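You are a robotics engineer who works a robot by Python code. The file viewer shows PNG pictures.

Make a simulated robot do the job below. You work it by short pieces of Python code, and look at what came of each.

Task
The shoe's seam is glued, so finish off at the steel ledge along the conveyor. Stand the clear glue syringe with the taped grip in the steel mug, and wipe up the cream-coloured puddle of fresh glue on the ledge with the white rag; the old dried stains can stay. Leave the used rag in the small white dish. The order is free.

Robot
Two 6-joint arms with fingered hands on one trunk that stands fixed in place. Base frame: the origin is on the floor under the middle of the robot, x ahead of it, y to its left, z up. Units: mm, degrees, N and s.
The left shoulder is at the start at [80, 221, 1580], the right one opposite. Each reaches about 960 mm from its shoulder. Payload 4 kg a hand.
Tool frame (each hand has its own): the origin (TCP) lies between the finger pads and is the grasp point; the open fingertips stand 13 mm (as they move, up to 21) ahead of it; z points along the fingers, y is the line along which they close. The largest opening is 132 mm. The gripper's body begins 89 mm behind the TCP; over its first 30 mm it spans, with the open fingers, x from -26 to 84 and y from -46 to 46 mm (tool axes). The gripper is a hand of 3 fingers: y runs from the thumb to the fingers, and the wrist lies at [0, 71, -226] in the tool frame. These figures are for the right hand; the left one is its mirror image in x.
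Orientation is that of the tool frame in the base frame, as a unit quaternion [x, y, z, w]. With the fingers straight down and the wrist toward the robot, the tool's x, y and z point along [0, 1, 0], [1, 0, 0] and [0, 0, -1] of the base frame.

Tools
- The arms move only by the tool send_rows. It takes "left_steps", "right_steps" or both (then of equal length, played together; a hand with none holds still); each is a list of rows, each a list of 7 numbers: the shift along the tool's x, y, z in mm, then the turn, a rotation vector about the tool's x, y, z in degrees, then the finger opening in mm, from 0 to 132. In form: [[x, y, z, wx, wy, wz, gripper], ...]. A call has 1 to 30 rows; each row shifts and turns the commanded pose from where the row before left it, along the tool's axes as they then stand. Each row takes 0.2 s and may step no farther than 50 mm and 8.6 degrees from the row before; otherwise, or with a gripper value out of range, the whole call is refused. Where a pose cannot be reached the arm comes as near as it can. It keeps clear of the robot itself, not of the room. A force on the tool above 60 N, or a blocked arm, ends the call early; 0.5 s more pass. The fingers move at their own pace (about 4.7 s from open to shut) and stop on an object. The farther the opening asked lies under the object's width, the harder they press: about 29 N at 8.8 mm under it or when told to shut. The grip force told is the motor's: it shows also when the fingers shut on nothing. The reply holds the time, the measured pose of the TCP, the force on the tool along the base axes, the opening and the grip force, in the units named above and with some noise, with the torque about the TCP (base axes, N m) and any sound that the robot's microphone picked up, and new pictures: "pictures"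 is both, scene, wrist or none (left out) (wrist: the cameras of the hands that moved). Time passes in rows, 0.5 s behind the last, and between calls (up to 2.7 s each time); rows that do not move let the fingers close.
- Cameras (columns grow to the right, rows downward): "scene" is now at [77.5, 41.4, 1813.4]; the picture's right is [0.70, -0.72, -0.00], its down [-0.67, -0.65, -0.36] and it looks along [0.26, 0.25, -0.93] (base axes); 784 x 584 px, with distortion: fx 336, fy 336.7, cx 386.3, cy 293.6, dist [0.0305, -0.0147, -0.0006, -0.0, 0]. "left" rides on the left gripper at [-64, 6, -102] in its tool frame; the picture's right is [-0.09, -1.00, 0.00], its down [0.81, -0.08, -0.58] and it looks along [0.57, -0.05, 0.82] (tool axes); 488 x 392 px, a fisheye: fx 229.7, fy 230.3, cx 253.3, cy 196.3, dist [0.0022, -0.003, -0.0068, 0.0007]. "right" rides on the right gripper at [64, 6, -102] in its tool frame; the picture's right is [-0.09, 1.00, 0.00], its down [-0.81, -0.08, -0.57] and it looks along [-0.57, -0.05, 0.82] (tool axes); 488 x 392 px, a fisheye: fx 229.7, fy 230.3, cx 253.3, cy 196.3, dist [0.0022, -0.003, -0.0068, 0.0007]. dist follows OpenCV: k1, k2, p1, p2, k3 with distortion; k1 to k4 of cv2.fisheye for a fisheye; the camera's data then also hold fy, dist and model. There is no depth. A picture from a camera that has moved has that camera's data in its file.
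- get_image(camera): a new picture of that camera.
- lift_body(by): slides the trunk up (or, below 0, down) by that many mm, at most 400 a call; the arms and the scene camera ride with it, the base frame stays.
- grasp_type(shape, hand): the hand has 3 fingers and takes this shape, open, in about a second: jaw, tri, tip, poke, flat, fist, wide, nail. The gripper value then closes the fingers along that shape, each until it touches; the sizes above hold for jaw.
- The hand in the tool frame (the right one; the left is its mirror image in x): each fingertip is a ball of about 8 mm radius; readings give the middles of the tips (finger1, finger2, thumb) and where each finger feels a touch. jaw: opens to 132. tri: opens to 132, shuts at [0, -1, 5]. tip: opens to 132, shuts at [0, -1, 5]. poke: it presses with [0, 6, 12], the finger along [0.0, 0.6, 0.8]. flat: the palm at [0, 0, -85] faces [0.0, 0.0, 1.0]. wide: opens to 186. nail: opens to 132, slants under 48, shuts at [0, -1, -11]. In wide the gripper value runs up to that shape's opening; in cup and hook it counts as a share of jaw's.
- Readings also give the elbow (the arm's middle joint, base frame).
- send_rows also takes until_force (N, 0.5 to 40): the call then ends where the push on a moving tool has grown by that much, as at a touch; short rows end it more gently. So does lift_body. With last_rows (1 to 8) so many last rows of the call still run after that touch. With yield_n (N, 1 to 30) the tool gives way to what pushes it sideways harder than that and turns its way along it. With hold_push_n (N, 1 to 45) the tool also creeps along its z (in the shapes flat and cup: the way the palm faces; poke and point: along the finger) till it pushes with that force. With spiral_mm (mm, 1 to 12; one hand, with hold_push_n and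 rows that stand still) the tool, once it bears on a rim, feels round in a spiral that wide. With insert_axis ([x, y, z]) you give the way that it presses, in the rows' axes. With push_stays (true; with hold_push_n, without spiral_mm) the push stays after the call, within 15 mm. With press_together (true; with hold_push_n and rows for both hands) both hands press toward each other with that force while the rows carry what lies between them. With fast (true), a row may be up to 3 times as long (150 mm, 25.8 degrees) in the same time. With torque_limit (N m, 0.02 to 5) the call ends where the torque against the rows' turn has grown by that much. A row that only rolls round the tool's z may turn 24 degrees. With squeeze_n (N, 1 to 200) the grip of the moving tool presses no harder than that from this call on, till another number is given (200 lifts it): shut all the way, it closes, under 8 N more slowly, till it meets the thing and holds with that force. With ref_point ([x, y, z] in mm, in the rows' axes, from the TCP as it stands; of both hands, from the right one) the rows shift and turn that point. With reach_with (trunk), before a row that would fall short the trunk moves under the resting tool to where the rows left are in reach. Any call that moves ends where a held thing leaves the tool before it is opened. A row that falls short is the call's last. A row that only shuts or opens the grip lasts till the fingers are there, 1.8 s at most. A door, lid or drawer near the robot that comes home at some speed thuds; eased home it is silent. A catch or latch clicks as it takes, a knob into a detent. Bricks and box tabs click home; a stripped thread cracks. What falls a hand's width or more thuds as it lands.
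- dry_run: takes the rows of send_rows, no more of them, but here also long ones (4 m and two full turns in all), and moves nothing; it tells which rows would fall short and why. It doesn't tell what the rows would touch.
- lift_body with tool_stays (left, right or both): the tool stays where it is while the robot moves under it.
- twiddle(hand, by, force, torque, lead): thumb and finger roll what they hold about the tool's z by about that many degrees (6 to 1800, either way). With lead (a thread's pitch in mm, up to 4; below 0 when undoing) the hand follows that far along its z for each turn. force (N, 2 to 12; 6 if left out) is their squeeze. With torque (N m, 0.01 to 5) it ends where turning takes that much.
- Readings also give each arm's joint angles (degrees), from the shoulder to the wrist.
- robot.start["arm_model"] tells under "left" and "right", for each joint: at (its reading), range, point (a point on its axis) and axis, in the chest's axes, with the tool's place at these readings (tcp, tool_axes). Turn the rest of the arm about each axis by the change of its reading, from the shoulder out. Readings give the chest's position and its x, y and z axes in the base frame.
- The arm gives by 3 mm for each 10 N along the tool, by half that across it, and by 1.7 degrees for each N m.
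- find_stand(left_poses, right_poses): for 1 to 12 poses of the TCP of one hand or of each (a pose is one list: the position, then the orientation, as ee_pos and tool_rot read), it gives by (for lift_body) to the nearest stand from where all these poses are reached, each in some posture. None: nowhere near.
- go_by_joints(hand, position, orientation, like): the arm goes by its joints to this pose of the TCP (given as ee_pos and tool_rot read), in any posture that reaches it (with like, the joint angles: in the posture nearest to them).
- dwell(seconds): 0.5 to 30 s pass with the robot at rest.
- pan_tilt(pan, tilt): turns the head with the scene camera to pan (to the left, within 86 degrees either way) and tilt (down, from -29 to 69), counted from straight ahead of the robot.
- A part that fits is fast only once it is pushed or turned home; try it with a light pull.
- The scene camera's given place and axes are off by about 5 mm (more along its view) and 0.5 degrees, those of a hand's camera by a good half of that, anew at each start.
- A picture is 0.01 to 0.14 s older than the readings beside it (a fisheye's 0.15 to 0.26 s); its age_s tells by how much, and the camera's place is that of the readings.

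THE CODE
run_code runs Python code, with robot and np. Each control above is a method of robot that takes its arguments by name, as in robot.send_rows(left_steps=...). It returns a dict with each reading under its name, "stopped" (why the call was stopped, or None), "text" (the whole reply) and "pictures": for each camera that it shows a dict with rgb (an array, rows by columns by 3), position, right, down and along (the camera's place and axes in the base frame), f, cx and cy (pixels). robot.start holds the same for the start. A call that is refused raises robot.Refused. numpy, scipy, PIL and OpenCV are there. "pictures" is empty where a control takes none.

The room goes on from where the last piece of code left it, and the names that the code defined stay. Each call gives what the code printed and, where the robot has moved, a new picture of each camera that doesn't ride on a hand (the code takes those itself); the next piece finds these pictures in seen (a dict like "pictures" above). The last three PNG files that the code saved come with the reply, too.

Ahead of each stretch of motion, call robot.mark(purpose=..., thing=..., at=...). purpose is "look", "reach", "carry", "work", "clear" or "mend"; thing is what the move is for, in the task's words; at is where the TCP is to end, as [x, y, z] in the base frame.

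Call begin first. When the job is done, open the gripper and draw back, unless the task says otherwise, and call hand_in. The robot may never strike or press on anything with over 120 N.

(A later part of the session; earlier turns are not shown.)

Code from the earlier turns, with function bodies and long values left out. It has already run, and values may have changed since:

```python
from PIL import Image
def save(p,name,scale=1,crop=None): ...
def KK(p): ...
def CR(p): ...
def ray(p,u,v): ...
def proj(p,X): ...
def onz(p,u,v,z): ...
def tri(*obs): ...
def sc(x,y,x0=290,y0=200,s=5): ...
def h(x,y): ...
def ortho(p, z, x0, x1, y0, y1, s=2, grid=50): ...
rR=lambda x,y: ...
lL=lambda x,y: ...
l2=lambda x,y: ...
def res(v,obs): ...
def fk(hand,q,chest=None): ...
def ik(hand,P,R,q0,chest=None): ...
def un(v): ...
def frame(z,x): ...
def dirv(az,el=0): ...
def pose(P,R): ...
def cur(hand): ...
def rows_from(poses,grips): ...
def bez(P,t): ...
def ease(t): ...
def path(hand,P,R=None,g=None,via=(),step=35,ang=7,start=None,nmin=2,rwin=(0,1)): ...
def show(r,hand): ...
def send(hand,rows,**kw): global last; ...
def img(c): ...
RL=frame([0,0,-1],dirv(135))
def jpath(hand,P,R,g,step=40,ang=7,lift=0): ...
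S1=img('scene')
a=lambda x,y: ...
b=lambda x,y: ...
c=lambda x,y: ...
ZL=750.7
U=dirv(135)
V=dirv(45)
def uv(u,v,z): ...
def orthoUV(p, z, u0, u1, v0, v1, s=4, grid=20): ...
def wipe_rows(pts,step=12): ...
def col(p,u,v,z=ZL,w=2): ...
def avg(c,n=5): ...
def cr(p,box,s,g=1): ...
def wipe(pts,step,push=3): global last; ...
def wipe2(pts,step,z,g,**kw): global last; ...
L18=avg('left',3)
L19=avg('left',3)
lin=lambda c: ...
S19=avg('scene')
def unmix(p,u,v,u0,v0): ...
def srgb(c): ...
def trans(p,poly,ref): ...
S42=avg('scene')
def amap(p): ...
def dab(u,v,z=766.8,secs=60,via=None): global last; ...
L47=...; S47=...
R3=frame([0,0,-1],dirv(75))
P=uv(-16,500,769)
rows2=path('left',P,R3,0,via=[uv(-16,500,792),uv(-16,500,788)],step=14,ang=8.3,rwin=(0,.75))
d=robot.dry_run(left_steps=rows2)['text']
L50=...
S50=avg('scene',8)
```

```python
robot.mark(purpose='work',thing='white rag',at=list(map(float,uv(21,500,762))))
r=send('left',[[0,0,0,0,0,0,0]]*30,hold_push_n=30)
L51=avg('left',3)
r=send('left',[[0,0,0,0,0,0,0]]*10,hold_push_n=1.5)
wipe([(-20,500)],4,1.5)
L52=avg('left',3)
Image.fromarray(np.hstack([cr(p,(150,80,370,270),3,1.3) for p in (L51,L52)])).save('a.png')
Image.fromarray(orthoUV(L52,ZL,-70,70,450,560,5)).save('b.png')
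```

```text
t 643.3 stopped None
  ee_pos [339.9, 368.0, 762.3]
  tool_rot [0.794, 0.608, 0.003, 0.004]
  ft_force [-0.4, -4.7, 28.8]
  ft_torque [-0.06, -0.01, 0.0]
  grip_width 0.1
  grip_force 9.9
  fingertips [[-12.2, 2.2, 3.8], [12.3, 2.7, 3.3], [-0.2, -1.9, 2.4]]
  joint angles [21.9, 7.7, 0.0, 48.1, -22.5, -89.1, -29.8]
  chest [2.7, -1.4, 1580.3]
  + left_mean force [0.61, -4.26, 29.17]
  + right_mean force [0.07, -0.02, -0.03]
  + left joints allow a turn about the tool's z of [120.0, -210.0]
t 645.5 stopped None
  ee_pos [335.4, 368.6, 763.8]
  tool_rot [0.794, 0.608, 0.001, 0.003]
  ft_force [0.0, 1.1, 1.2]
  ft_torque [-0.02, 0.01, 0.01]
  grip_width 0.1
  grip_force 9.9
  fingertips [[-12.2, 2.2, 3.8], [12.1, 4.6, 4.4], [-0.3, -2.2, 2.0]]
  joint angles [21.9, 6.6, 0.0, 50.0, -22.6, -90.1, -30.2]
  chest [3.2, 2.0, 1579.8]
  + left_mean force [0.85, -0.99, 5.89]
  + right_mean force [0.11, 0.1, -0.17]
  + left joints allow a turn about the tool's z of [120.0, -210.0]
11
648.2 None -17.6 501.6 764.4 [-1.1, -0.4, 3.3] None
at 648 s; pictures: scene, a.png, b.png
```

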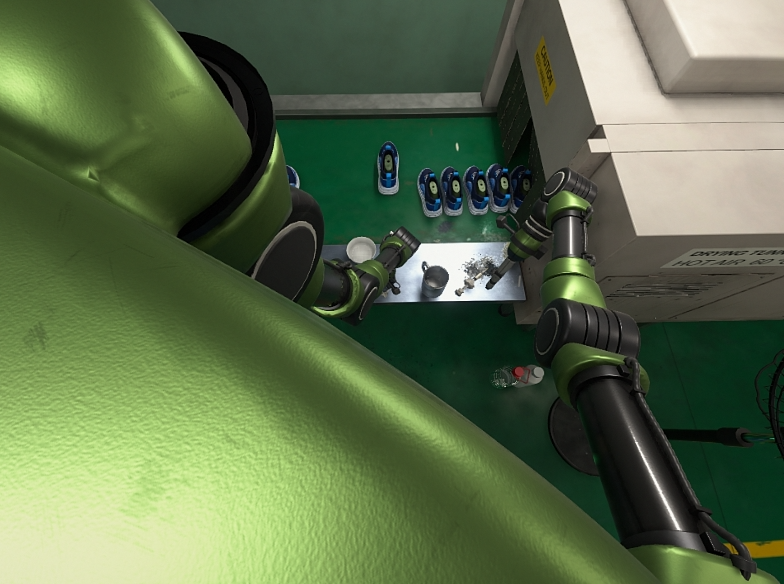

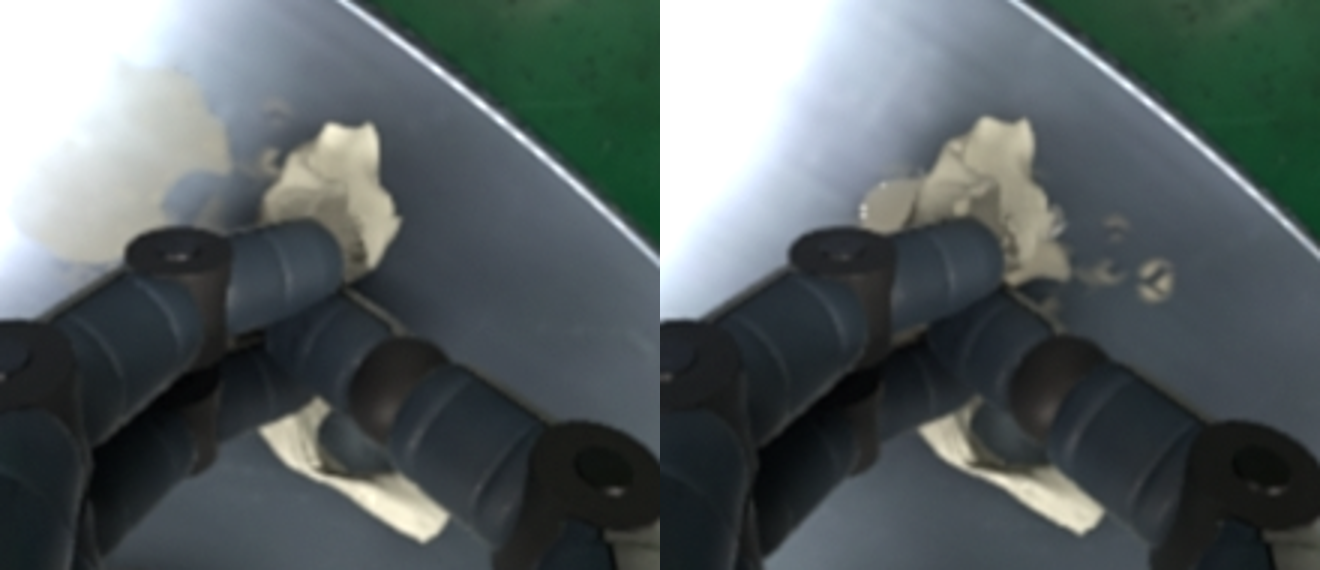

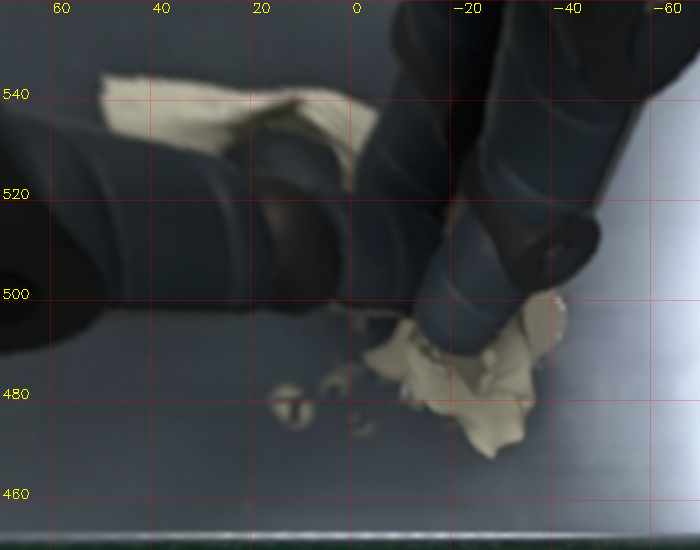

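```python
wipe([(-23,501)],3,2)
pics=[avg('left',2)]
for k in range(2):
    for i in range(3): last=robot.dwell(seconds=30)
    pics.append(avg('left',2))
show(last,'left')
Image.fromarray(np.hstack([cr(p,(200,100,330,270),4,1.3) for p in pics])).save('a.png')
```

```text
2
649.0 None -25.0 499.1 764.6 [-0.4, 0.5, 2.1] None
t 829.0 stopped None
  ee_pos [370.7, 335.3, 764.6]
  tool_rot [0.794, 0.608, 0.001, 0.002]
  ft_force [-0.3, 0.7, 1.5]
  ft_torque [0.02, -0.02, 0.0]
  grip_width 0.1
  grip_force 9.5
  fingertips [[-12.2, 2.2, 3.8], [12.9, 4.1, 4.2], [-0.3, -2.2, 2.0]]
  joint angles [15.0, 11.2, 0.0, 43.8, -18.7, -90.5, -24.3]
  chest [3.4, 2.0, 1579.8]
  + left_mean force [-0.29, 0.29, 1.08]
  + right_mean force [0.05, 0.03, 0.02]
at 829 s; pictures: scene, a.png
```

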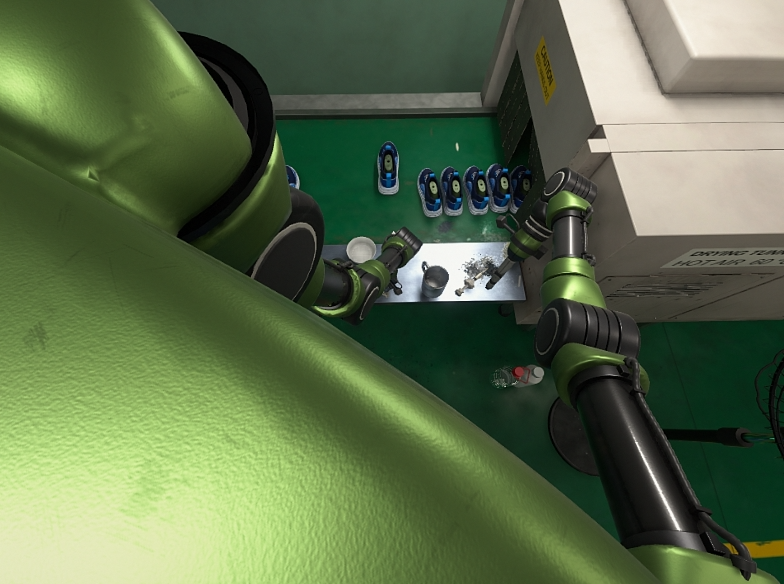

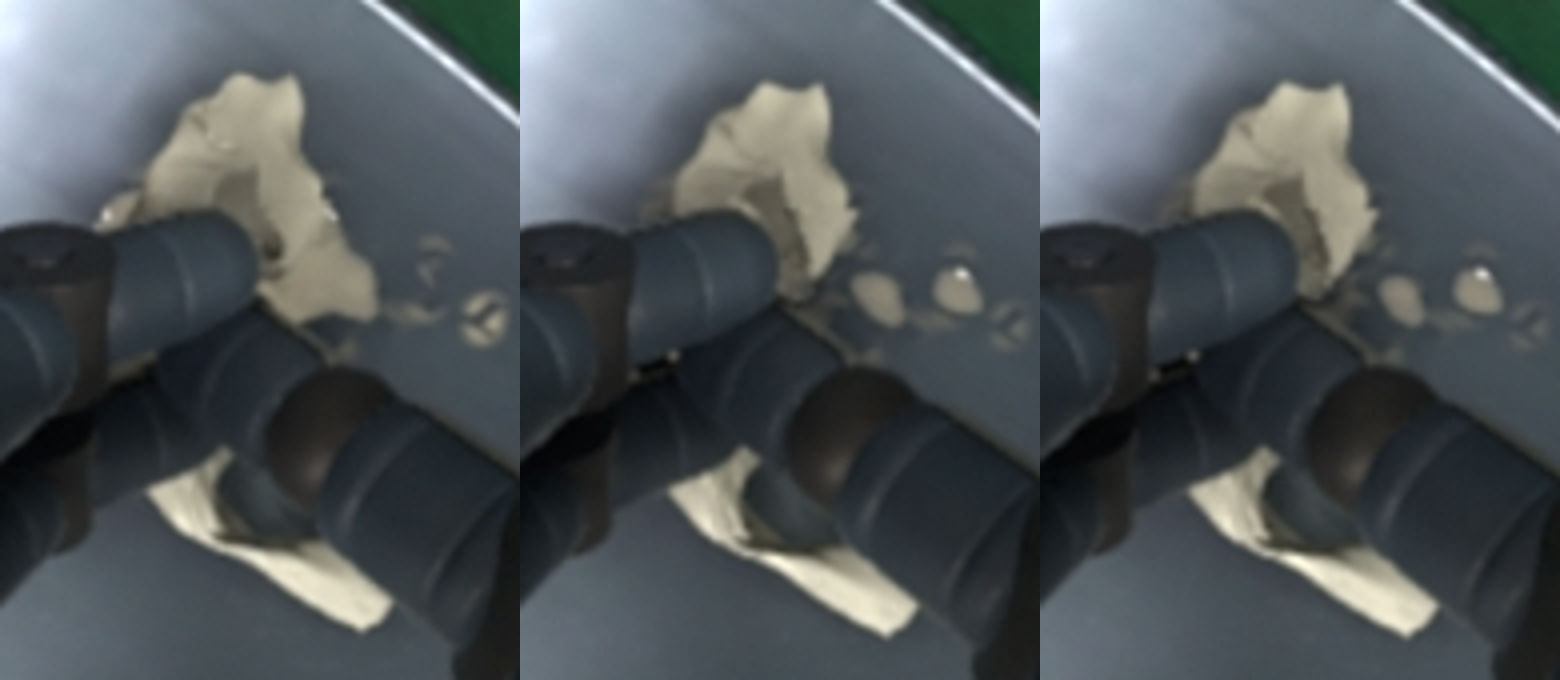

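```python
R4=frame([0,0,-1],dirv(105))
P=uv(-12,522,790);robot.mark(purpose='reach',thing='white rag',at=list(map(float,P)))
p0,R=cur('left')
rows=path('left',P,R4,40,via=[p0+[0,0,28]],step=12,ang=8,rwin=(.25,1))
rows[0][6]=0
r=send('left',rows+[[0,0,0,0,0,0,40]])
L53=avg('left',3);save(L53,'l.png',2.5);S53=avg('scene')
Image.fromarray(orthoUV(L53,754,-70,70,450,560,5)).save('a.png')
Image.fromarray(np.hstack([cr(p,(358,272,408,304),12,1.2) for p in (S47,S53)])).save('b.png')
```

```text
t 830.8 stopped None
  ee_pos [378.3, 360.2, 788.3]
  tool_rot [0.61, 0.792, 0.001, -0.002]
  ft_force [-0.5, 0.1, 0.6]
  ft_torque [-0.02, 0.03, -0.03]
  grip_width 39.3
  grip_force 0.1
  fingertips [[-12.4, 28.3, 5.0], [12.9, 28.0, 4.7], [-0.4, -28.8, 4.0]]
  joint angles [23.2, 12.8, 0.0, 46.7, -5.6, -99.1, -7.2]
  chest [4.5, 2.3, 1579.7]
  + left joints allow a turn about the tool's z of [160.0, -180.0]
at 831 s; pictures: scene, l.png, a.png, b.png
```

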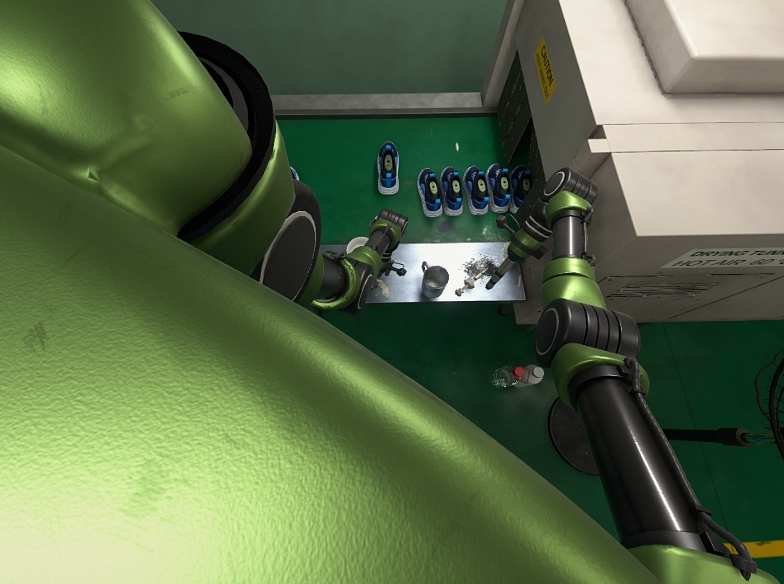

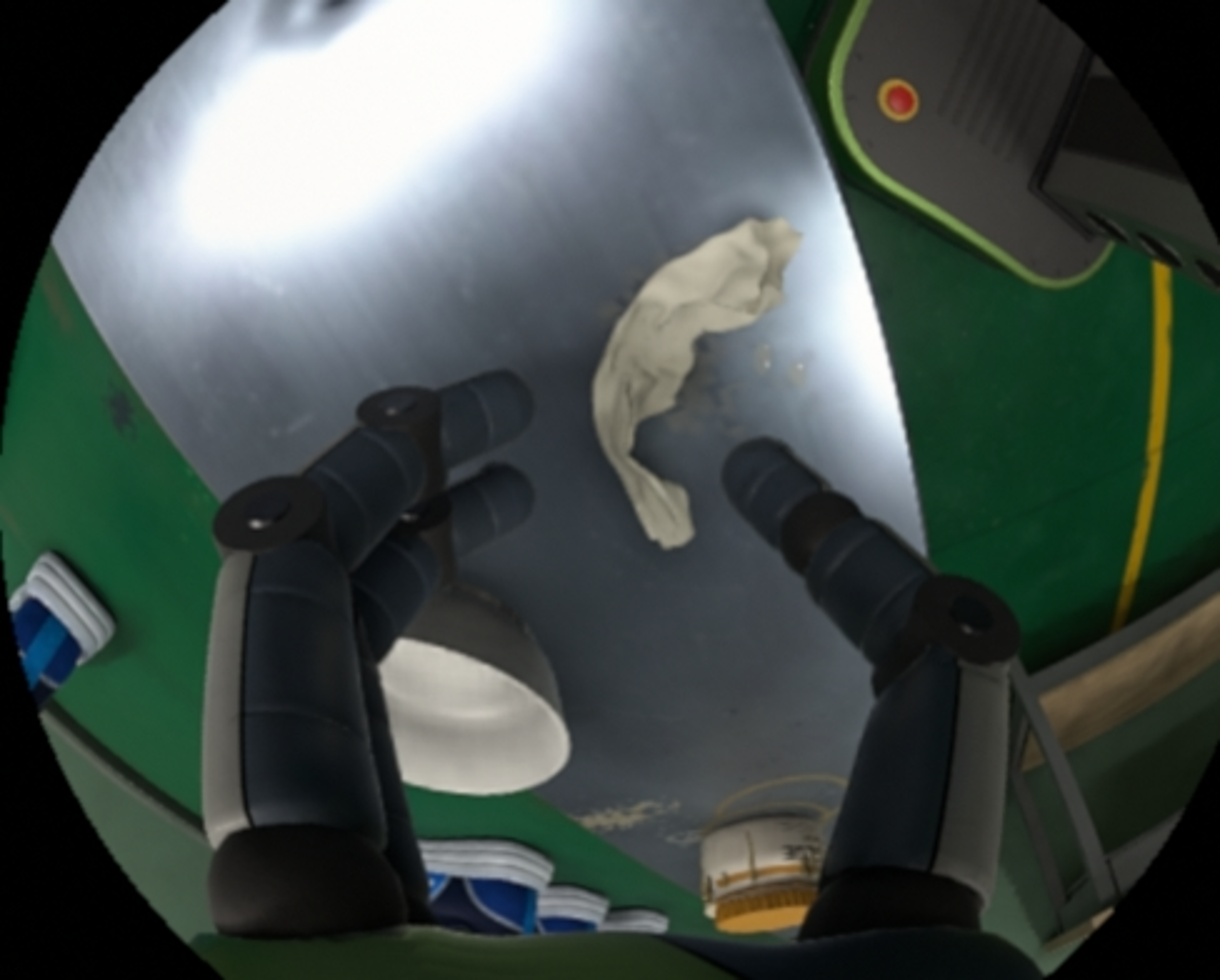

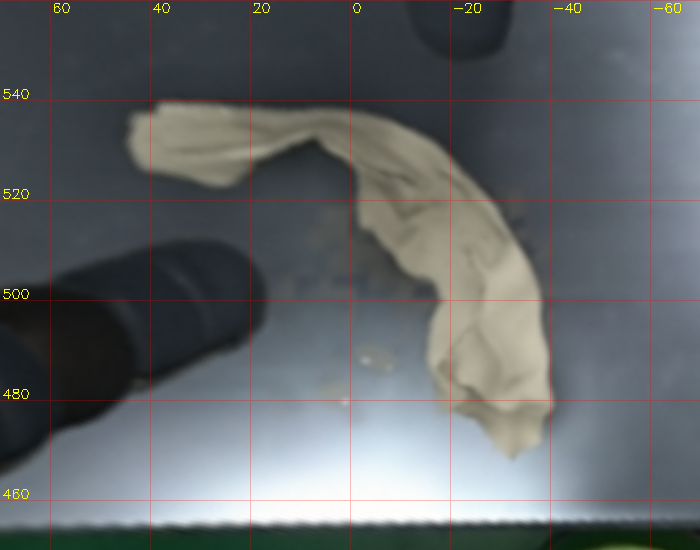

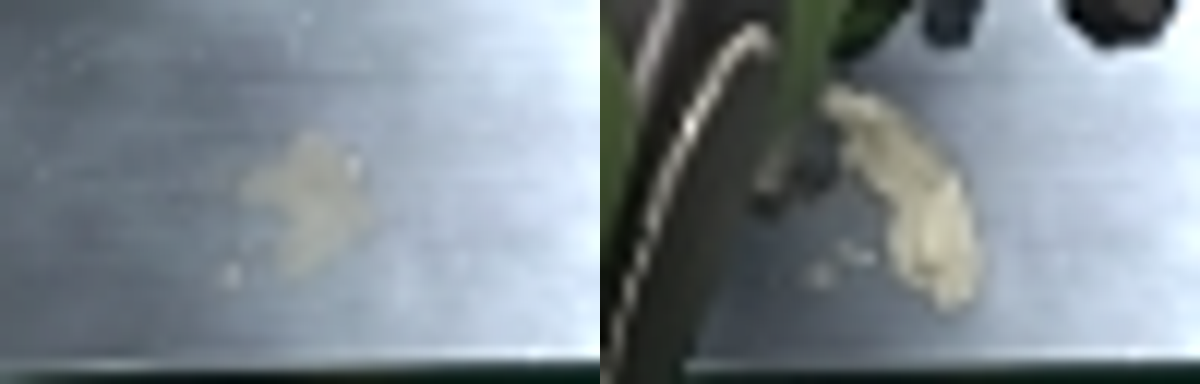

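```python
P=uv(-11,523,766);robot.mark(purpose='reach',thing='white rag',at=list(map(float,P)))
r=send('left',path('left',P,R4,30,step=9)+[[0,0,0,0,0,0,0]]*3,squeeze_n=9)
if r['left_grip_width']<3:
    P=uv(45,522,822);robot.mark(purpose='carry',thing='white rag',at=list(map(float,P)))
    p0,R=cur('left')
    r=send('left',path('left',P,RL,0,via=[p0+[0,0,60]],step=18,rwin=(.3,1)))
L54=avg('left',3);save(L54,'l.png',2.5);S54=avg('scene')
Image.fromarray(np.hstack([orthoUV(p,ZL,-80,50,450,540,5.5,0) for p in (L47,L54)])).save('a.png')
Image.fromarray(np.hstack([cr(p,(358,272,408,304),12,1.2) for p in (S47,S54)])).save('b.png')
```

```text
t 834.1 stopped None
  ee_pos [378.1, 362.7, 764.5]
  tool_rot [0.607, 0.794, -0.001, 0.003]
  ft_force [0.2, 0.7, 2.0]
  ft_torque [0.03, -0.04, -0.02]
  grip_width 0.1
  grip_force 9.5
  fingertips [[-12.1, 3.7, 5.9], [12.1, 4.8, 7.1], [0.2, -6.3, 4.2]]
  joint angles [23.7, 17.8, 0.0, 34.0, -5.3, -91.4, -6.9]
  chest [4.4, 2.0, 1579.7]
  + left_mean force [0.52, 0.2, 1.36]
  + left_touch [None, [11.7, 4.0, 13.9], None]
  + right_mean force [0.16, -0.29, 0.33]
  + left joints allow a turn about the tool's z of [150.0, -180.0]
t 836.2 stopped None
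  ee_pos [336.5, 399.3, 824.0]
  tool_rot [0.383, 0.924, -0.002, -0.005]
  ft_force [-0.9, 0.5, 1.6]
  ft_torque [0.03, -0.01, 0.0]
  grip_width 0.1
  grip_force 9.4
  fingertips [[-12.1, 3.7, 5.9], [12.1, 4.8, 7.1], [0.2, -6.3, 4.2]]
  joint angles [36.7, 6.0, 0.0, 62.7, 5.4, -108.6, 8.3]
  chest [4.2, 2.6, 1579.5]
  + left joints allow a turn about the tool's z of [180.0, -160.0]
at 836 s; pictures: scene, l.png, a.png, b.png
```

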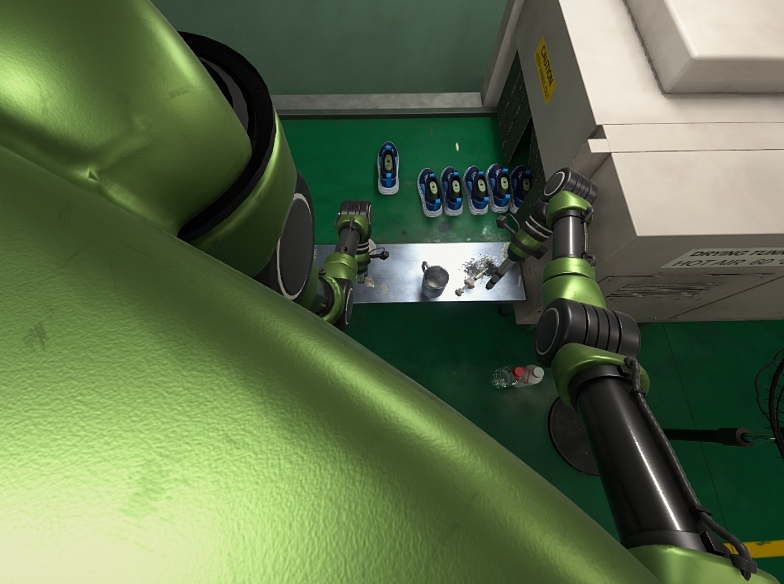

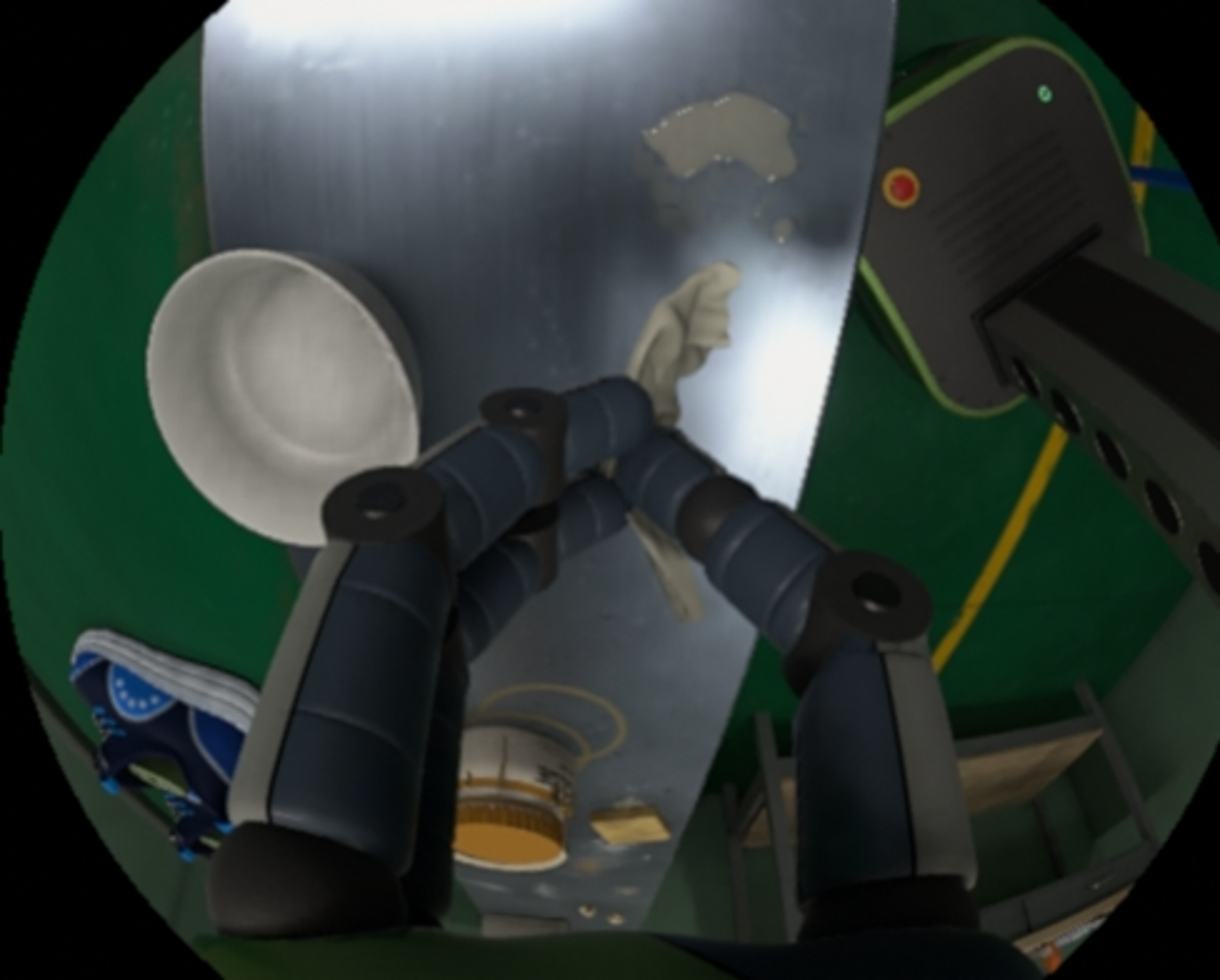

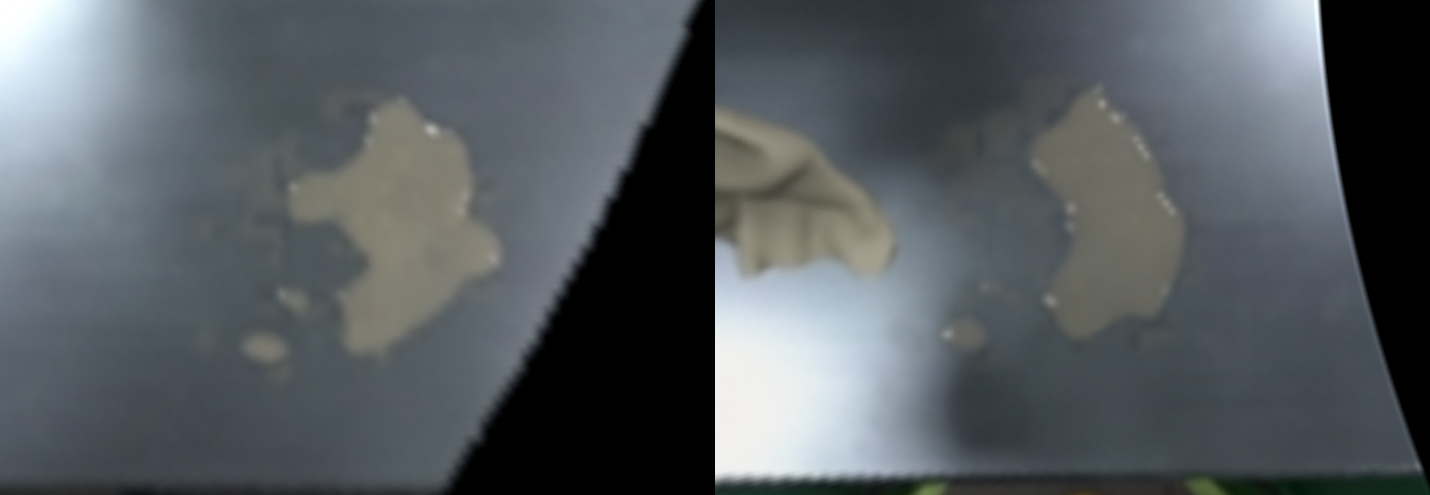

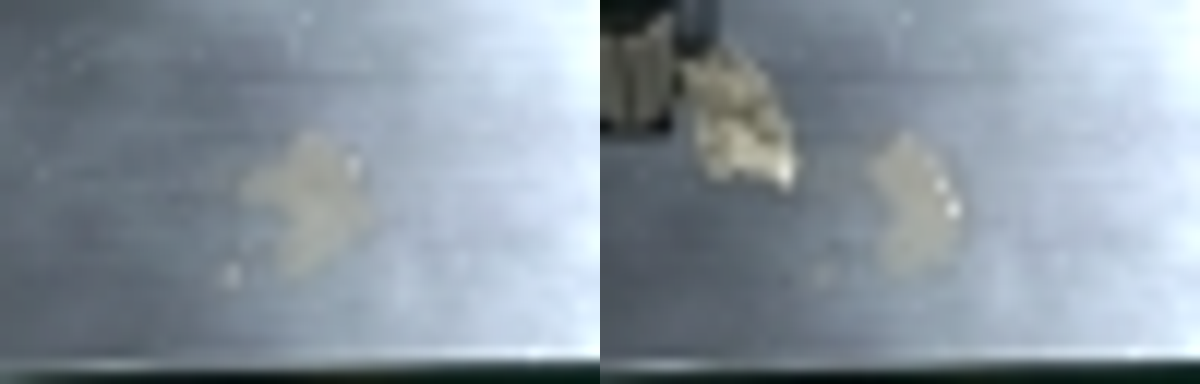

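```python
A,B,Sx=dab(-2,522,z=768,secs=60)
Image.fromarray(np.hstack([orthoUV(p,ZL,-65,25,460,540,5.5,0) for p in (L54,A,B)])).save('a.png')
Image.fromarray(np.hstack([cr(p,(358,272,398,304),12,1.2) for p in (S54,Sx)])).save('b.png')
```

```text
t 838.1 stopped None
  ee_pos [370.1, 367.2, 769.7]
  tool_rot [0.383, 0.924, 0.0, -0.001]
  ft_force [0.3, -0.4, -0.8]
  ft_torque [0.02, 0.02, 0.0]
  grip_width 0.1
  grip_force 9.0
  fingertips [[-12.1, 3.7, 5.9], [12.1, 4.8, 7.1], [0.2, -6.3, 4.2]]
  joint angles [30.1, 15.3, 0.0, 38.7, 9.4, -93.0, 12.1]
  chest [4.6, 2.5, 1579.5]
  + left joints allow a turn about the tool's z of [180.0, -150.0]
at 898 s; pictures: scene, a.png, b.png
```

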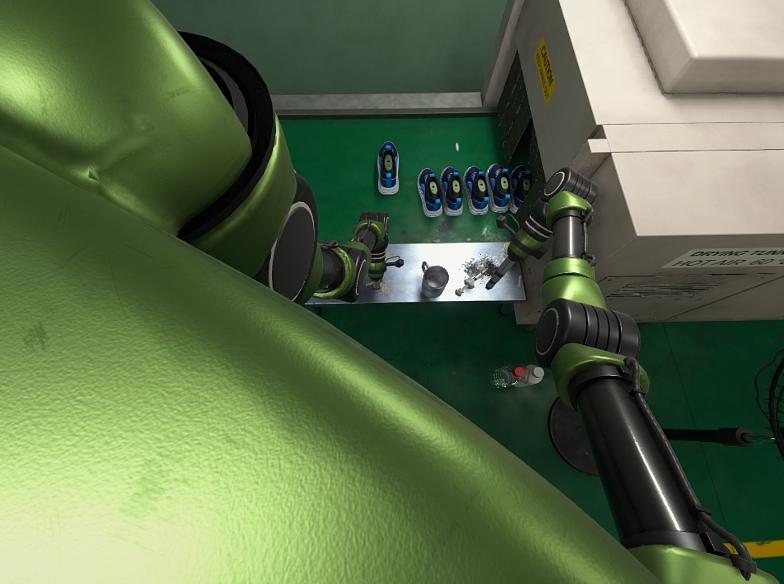

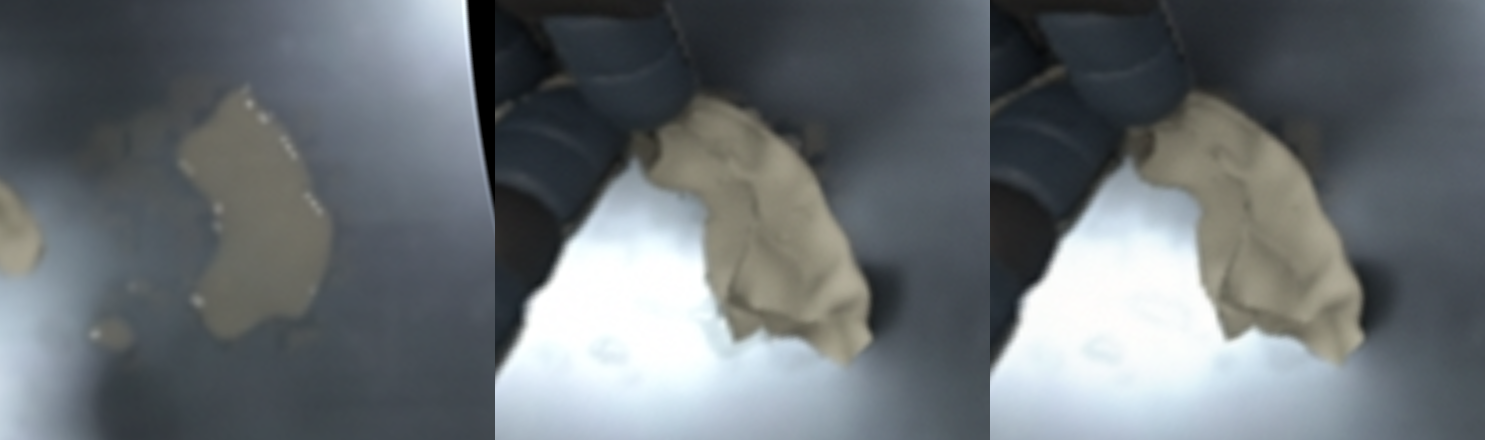

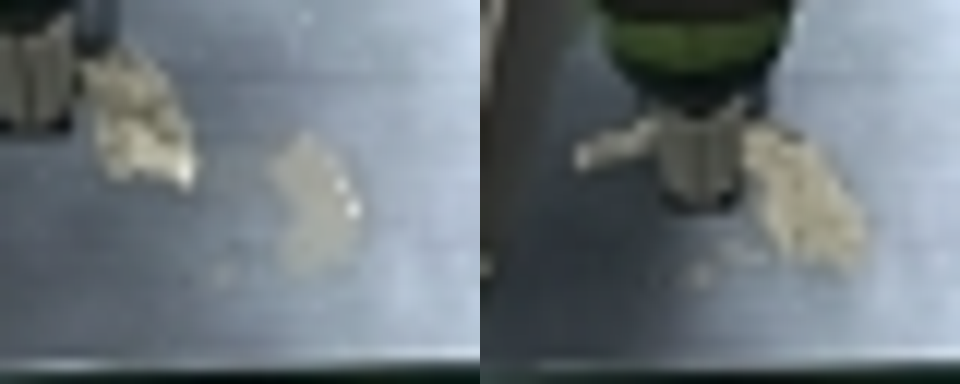

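```python
p0,R=cur('left')
robot.mark(purpose='work',thing='puddle of fresh glue',at=list(map(float,uv(26,520,768))))
pics=[]
def creep(du,dv,dz,calls):
    global last
    _,R=cur('left');w=R.T@(U*du+V*dv+[0,0,dz])/(30*calls)
    for i in range(calls):
        last=robot.send_rows(left_steps=[[float(w[0]),float(w[1]),float(w[2]),0,0,0,0]]*30)
    p,_=cur('left');print(last['clock'],round(p@U,1),round(p@V,1),p[2],last['left_ft_force'])
    pics.append(avg('left',2))
creep(6,-1,-1.5,2);creep(6,-1,0,2);creep(6,-1,0,2)
Image.fromarray(np.hstack([orthoUV(p,ZL,-60,30,460,540,5.5,0) for p in pics])).save('a.png')
```

```text
910.7 4.2 523.4 768.4 [0.5, -0.7, 0.3]
923.3 11.0 523.2 768.7 [0.5, 0.6, -0.3]
935.7 15.7 523.5 769.3 [0.3, 0.7, 0.4]
at 936 s; pictures: scene, a.png
```

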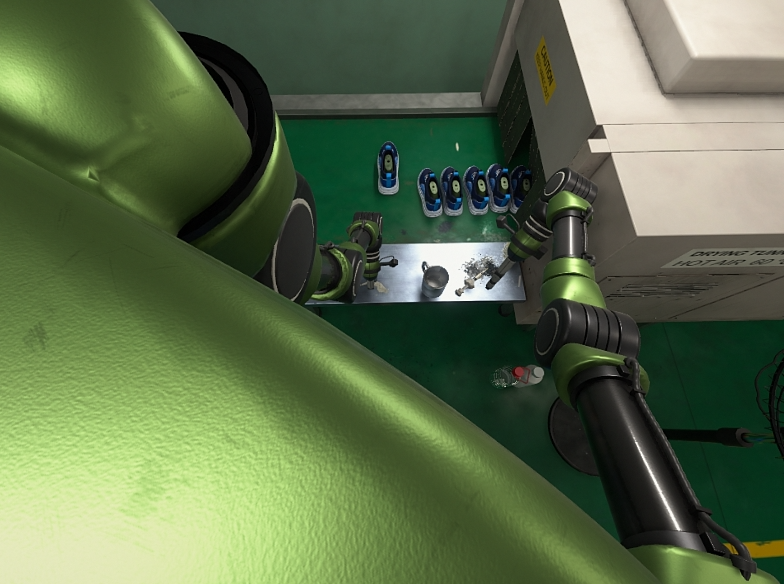

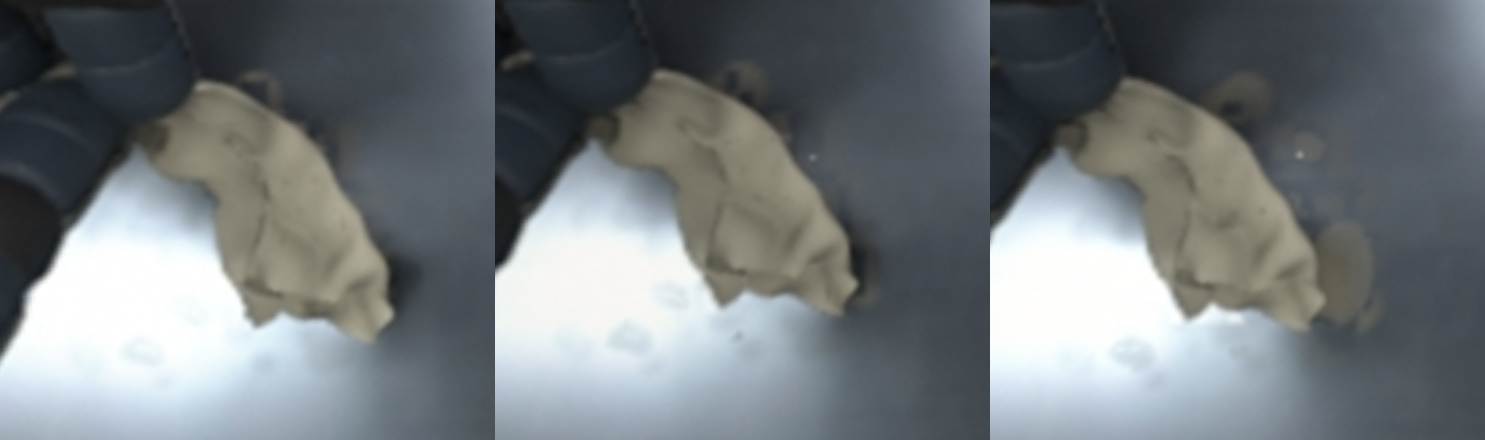

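```python
pics=[]
creep(6,-3,-1,3);creep(6,-3,0,3);creep(6,-2,0,2)
Image.fromarray(np.hstack([orthoUV(p,ZL,-60,30,460,540,5.5,0) for p in pics])).save('a.png')
Sx=avg('scene')
Image.fromarray(np.hstack([cr(p,(358,272,398,304),12,1.2) for p in (S54,Sx)])).save('b.png')
```

```text
954.4 25.6 525.2 767.7 [0.7, -0.9, 0.4]
972.9 35.1 522.3 768.3 [0.5, 0.6, -0.5]
985.0 40.5 522.9 769.3 [-0.2, -0.5, -0.3]
at 985 s; pictures: scene, a.png, b.png
```

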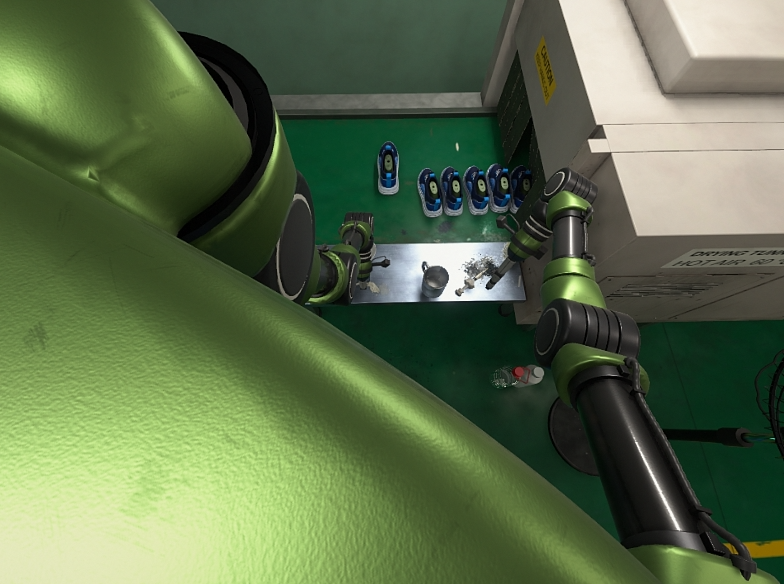

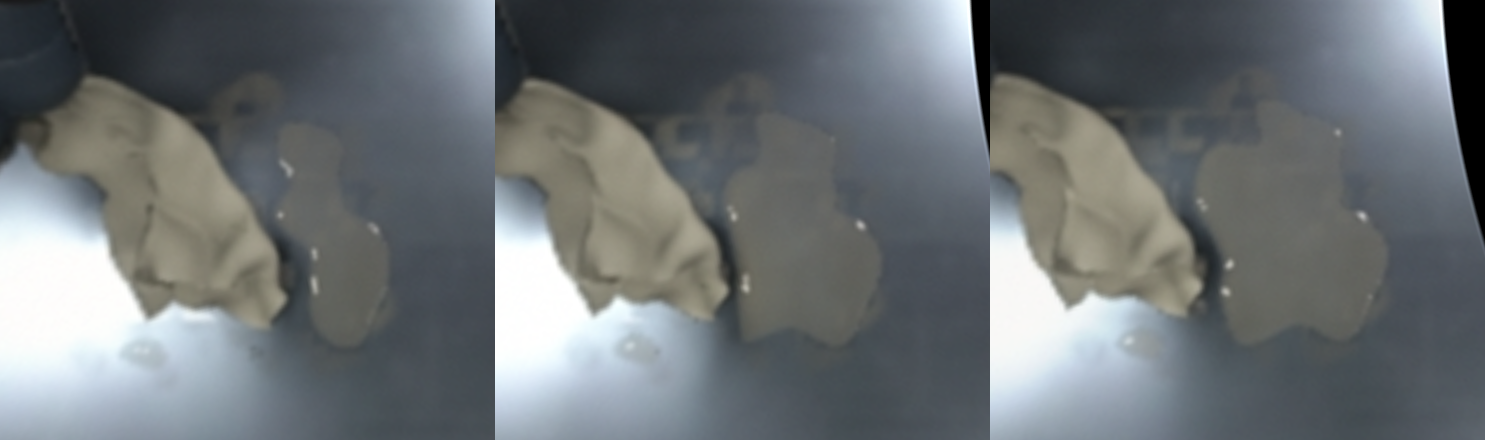

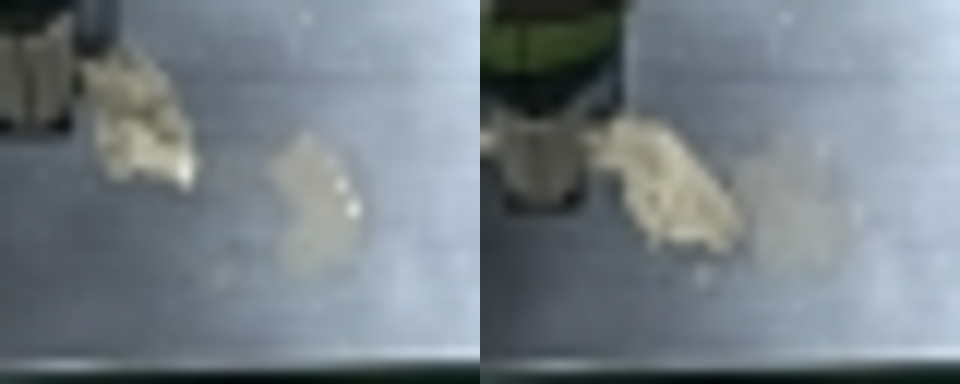

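```python
S55=avg('scene',8);L55=avg('left',4)
def chrom(p):
    c=srgb(p['rgb'][276:300,362:396]);return (c[...,0]-.70*c[...,2])
for n,p,x0 in (('S1',S1,4),('S19',S19,10),('S42',S42,12),('S47',S47,8),('S54',S54,10),('S55',S55,15)):
    ch=chrom(p);bg=np.median(np.r_[ch[0:3,14:30].ravel(),ch[22:24,14:30].ravel()]);d=(ch-bg)[3:22,x0:29]
    top=np.sort(d.ravel())[-25:].mean()
    print(n,'bg',round(bg,3),'sum',round(d.sum(),2),'top',round(top,3),[round(float(-np.log(1-np.clip(d/C,-1,.995)).sum()*C),2) for C in (.17,.2,.25)])
print(unmix(L54,-25,500,-25,532),unmix(L55,-25,500,-25,532))
```

```text
S1 bg -0.006 sum 28.38 top 0.169 [77.48, 51.88, 42.27]
S19 bg -0.006 sum 13.38 top 0.087 [17.27, 16.46, 15.67]
S42 bg -0.006 sum 9.04 top 0.096 [11.4, 10.89, 10.4]
S47 bg -0.006 sum 7.17 top 0.081 [8.7, 8.39, 8.09]
S54 bg -0.006 sum 8.73 top 0.103 [12.13, 10.89, 10.24]
S55 bg -0.005 sum 6.94 top 0.078 [8.44, 8.12, 7.82]
[0.122, 0.042] [0.082, 0.065]
at 985 s; pictures: none, as the robot has not moved
```

```python
p0,R=cur('left')
P=uv(-42,514,769);robot.mark(purpose='carry',thing='white rag',at=list(map(float,P)))
rows=path('left',P,RL,0,via=[p0+[0,0,50],uv(-42,514,815)],step=20)+[[0,0,0,0,0,0,18],[0,0,-9,0,0,0,18],[6,0,-10,0,0,0,18],[12,-3,-2,0,0,0,18]]
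r=send('left',rows)
L56=avg('left',3);S56=avg('scene');save(L56,'l.png',2.5)
Image.fromarray(orthoUV(L56,757,-100,50,450,560,5)).save('a.png')
Image.fromarray(np.hstack([cr(p,(358,272,408,304),12,1.2) for p in (S55,S56)])).save('b.png')
```

```text
t 988.6 stopped None
  ee_pos [378.0, 346.2, 790.3]
  tool_rot [0.383, 0.924, 0.0, -0.001]
  ft_force [0.0, -0.3, -0.1]
  ft_torque [0.0, -0.04, 0.0]
  grip_width 20.0
  grip_force 0.0
  fingertips [[-11.7, 16.0, 5.0], [12.4, 16.6, 4.9], [0.1, -18.6, 3.9]]
  joint angles [26.6, 10.8, 0.0, 49.5, 11.8, -98.6, 16.1]
  chest [4.3, 1.5, 1579.5]
  + left joints allow a turn about the tool's z of [190.0, -140.0]
at 989 s; pictures: scene, l.png, a.png, b.png
```

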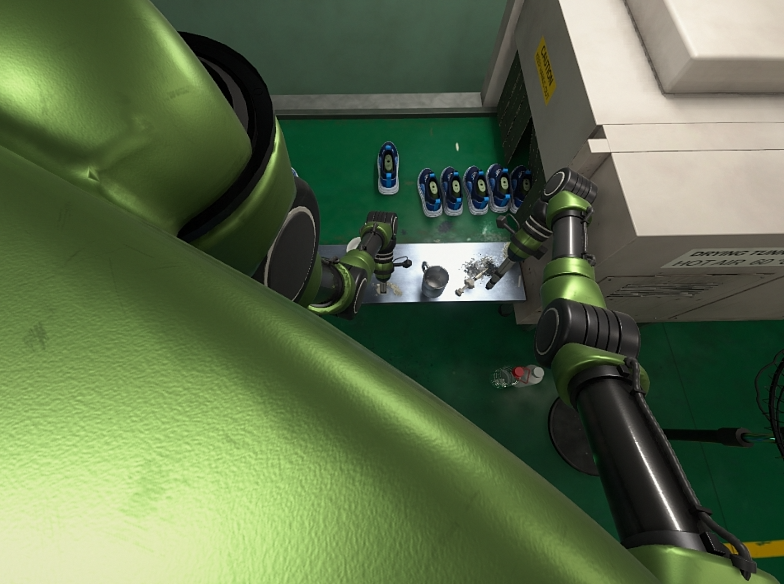

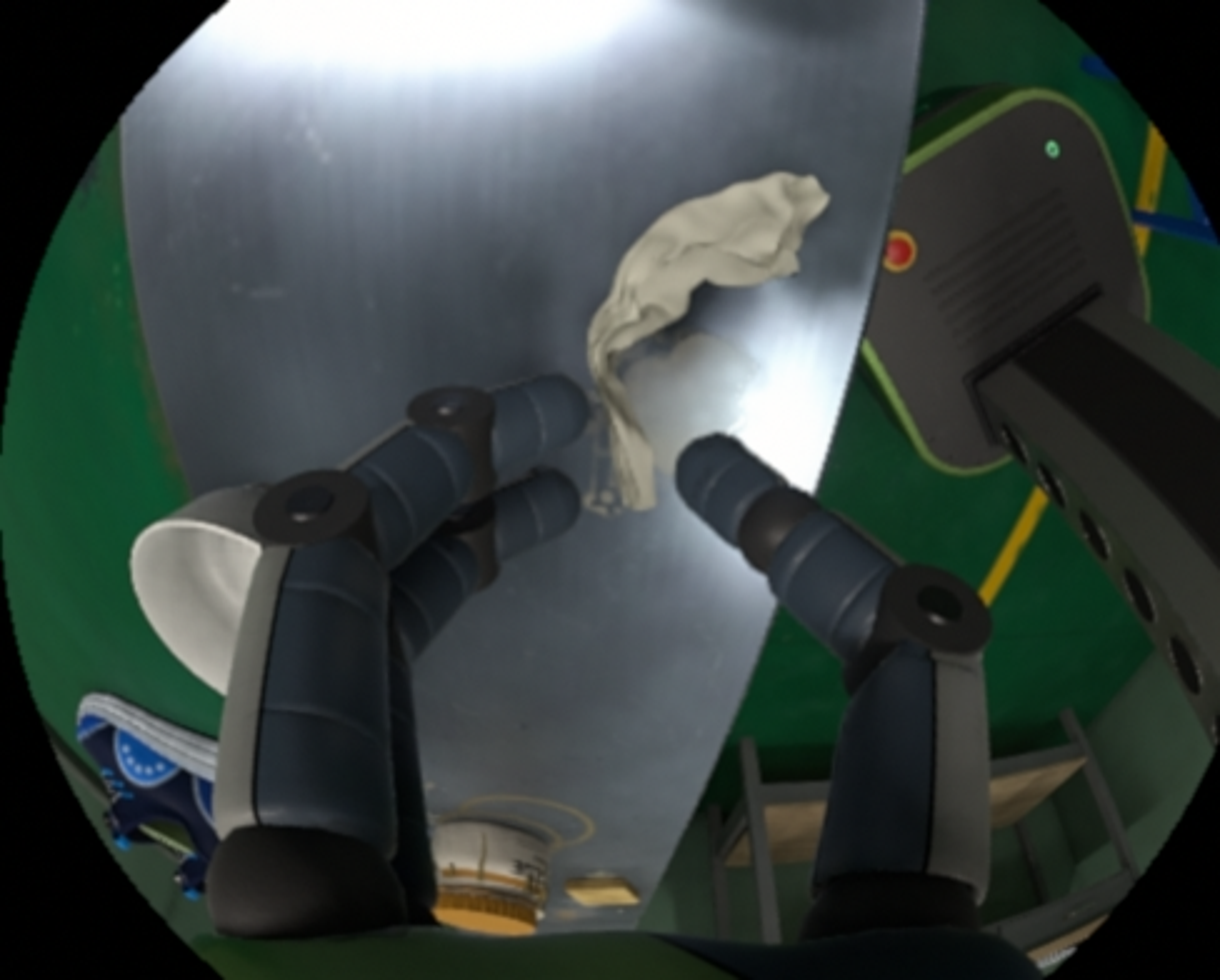

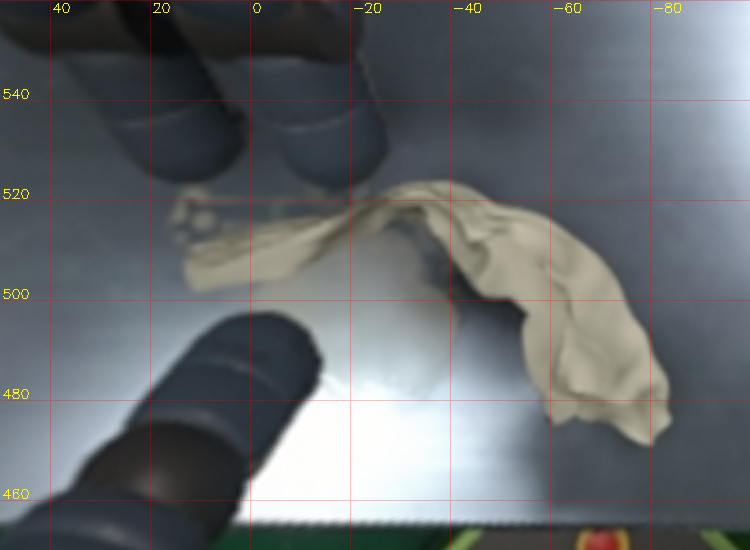

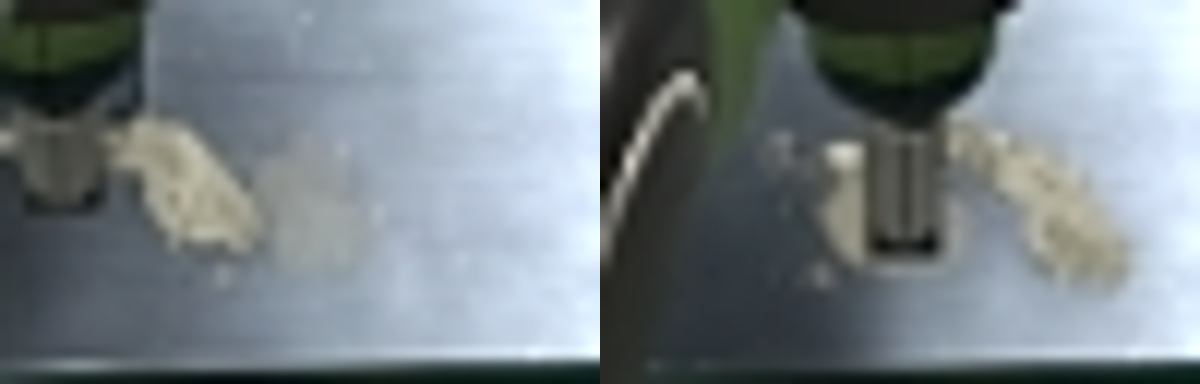

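```python
R5=frame([0,0,-1],dirv(148))
P=uv(-5,509,769);robot.mark(purpose='work',thing='puddle of fresh glue',at=list(map(float,P)))
r=send('left',path('left',P,R5,0,via=[uv(-5,509,792)],step=7,rwin=(0,.7)))
r=send('left',[[0,0,2,0,0,0,0],[0,0,1,0,0,0,0],[0,0,0,0,0,0,0]]+wipe_rows([(-24,514),(-28,486),(-12,484),(-12,512),(-26,510)],4.5),hold_push_n=5)
wipe([(-28,486),(-22,515),(-20,484),(-14,515),(-10,484),(-18,515),(-26,485),(-28,512),(-20,498)],14,6)
L57=avg('left',2)
wipe([(-20,535)],2,4)
L58=avg('left',3);S58=avg('scene',8)
Image.fromarray(np.hstack([cr(p,(190,60,400,270),3,1.2) for p in (L57,L58)])).save('a.png')
Image.fromarray(np.hstack([cr(p,(358,272,408,304),12,1.2) for p in (S55,S58)])).save('b.png')
```

```text
t 990.5 stopped None
  ee_pos [361.7, 354.7, 768.4]
  tool_rot [0.275, 0.961, 0.001, -0.002]
  ft_force [0.1, -0.5, -0.8]
  ft_torque [-0.05, -0.02, -0.03]
  grip_width 0.0
  grip_force 8.7
  fingertips [[-12.0, 3.0, 4.4], [11.8, 4.1, 3.8], [0.1, -3.8, 2.6]]
  joint angles [31.3, 11.2, 0.0, 44.5, 16.8, -92.3, 21.9]
  chest [4.3, 1.4, 1579.5]
  + left joints allow a turn about the tool's z of [200.0, -130.0]
t 997.1 stopped None
  ee_pos [382.3, 344.1, 762.8]
  tool_rot [0.276, 0.961, 0.001, -0.001]
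  ft_force [-0.4, 1.6, 3.9]
  ft_torque [-0.01, -0.01, 0.01]
  grip_width 0.0
  grip_force 8.9
  fingertips [[-12.0, 3.0, 4.4], [11.8, 4.1, 3.8], [0.1, -3.8, 2.6]]
  joint angles [28.3, 14.6, 0.0, 38.4, 18.5, -88.9, 23.3]
  chest [5.1, 1.9, 1579.2]
  + left joints allow a turn about the tool's z of [200.0, -130.0]
24
1002.4 None -20.3 497.4 764.1 [0.5, -0.1, 2.8] None
19
1007.0 None -18.1 533.6 763.0 [-1.3, -0.8, 3.3] None
at 1007 s; pictures: scene, a.png, b.png
```

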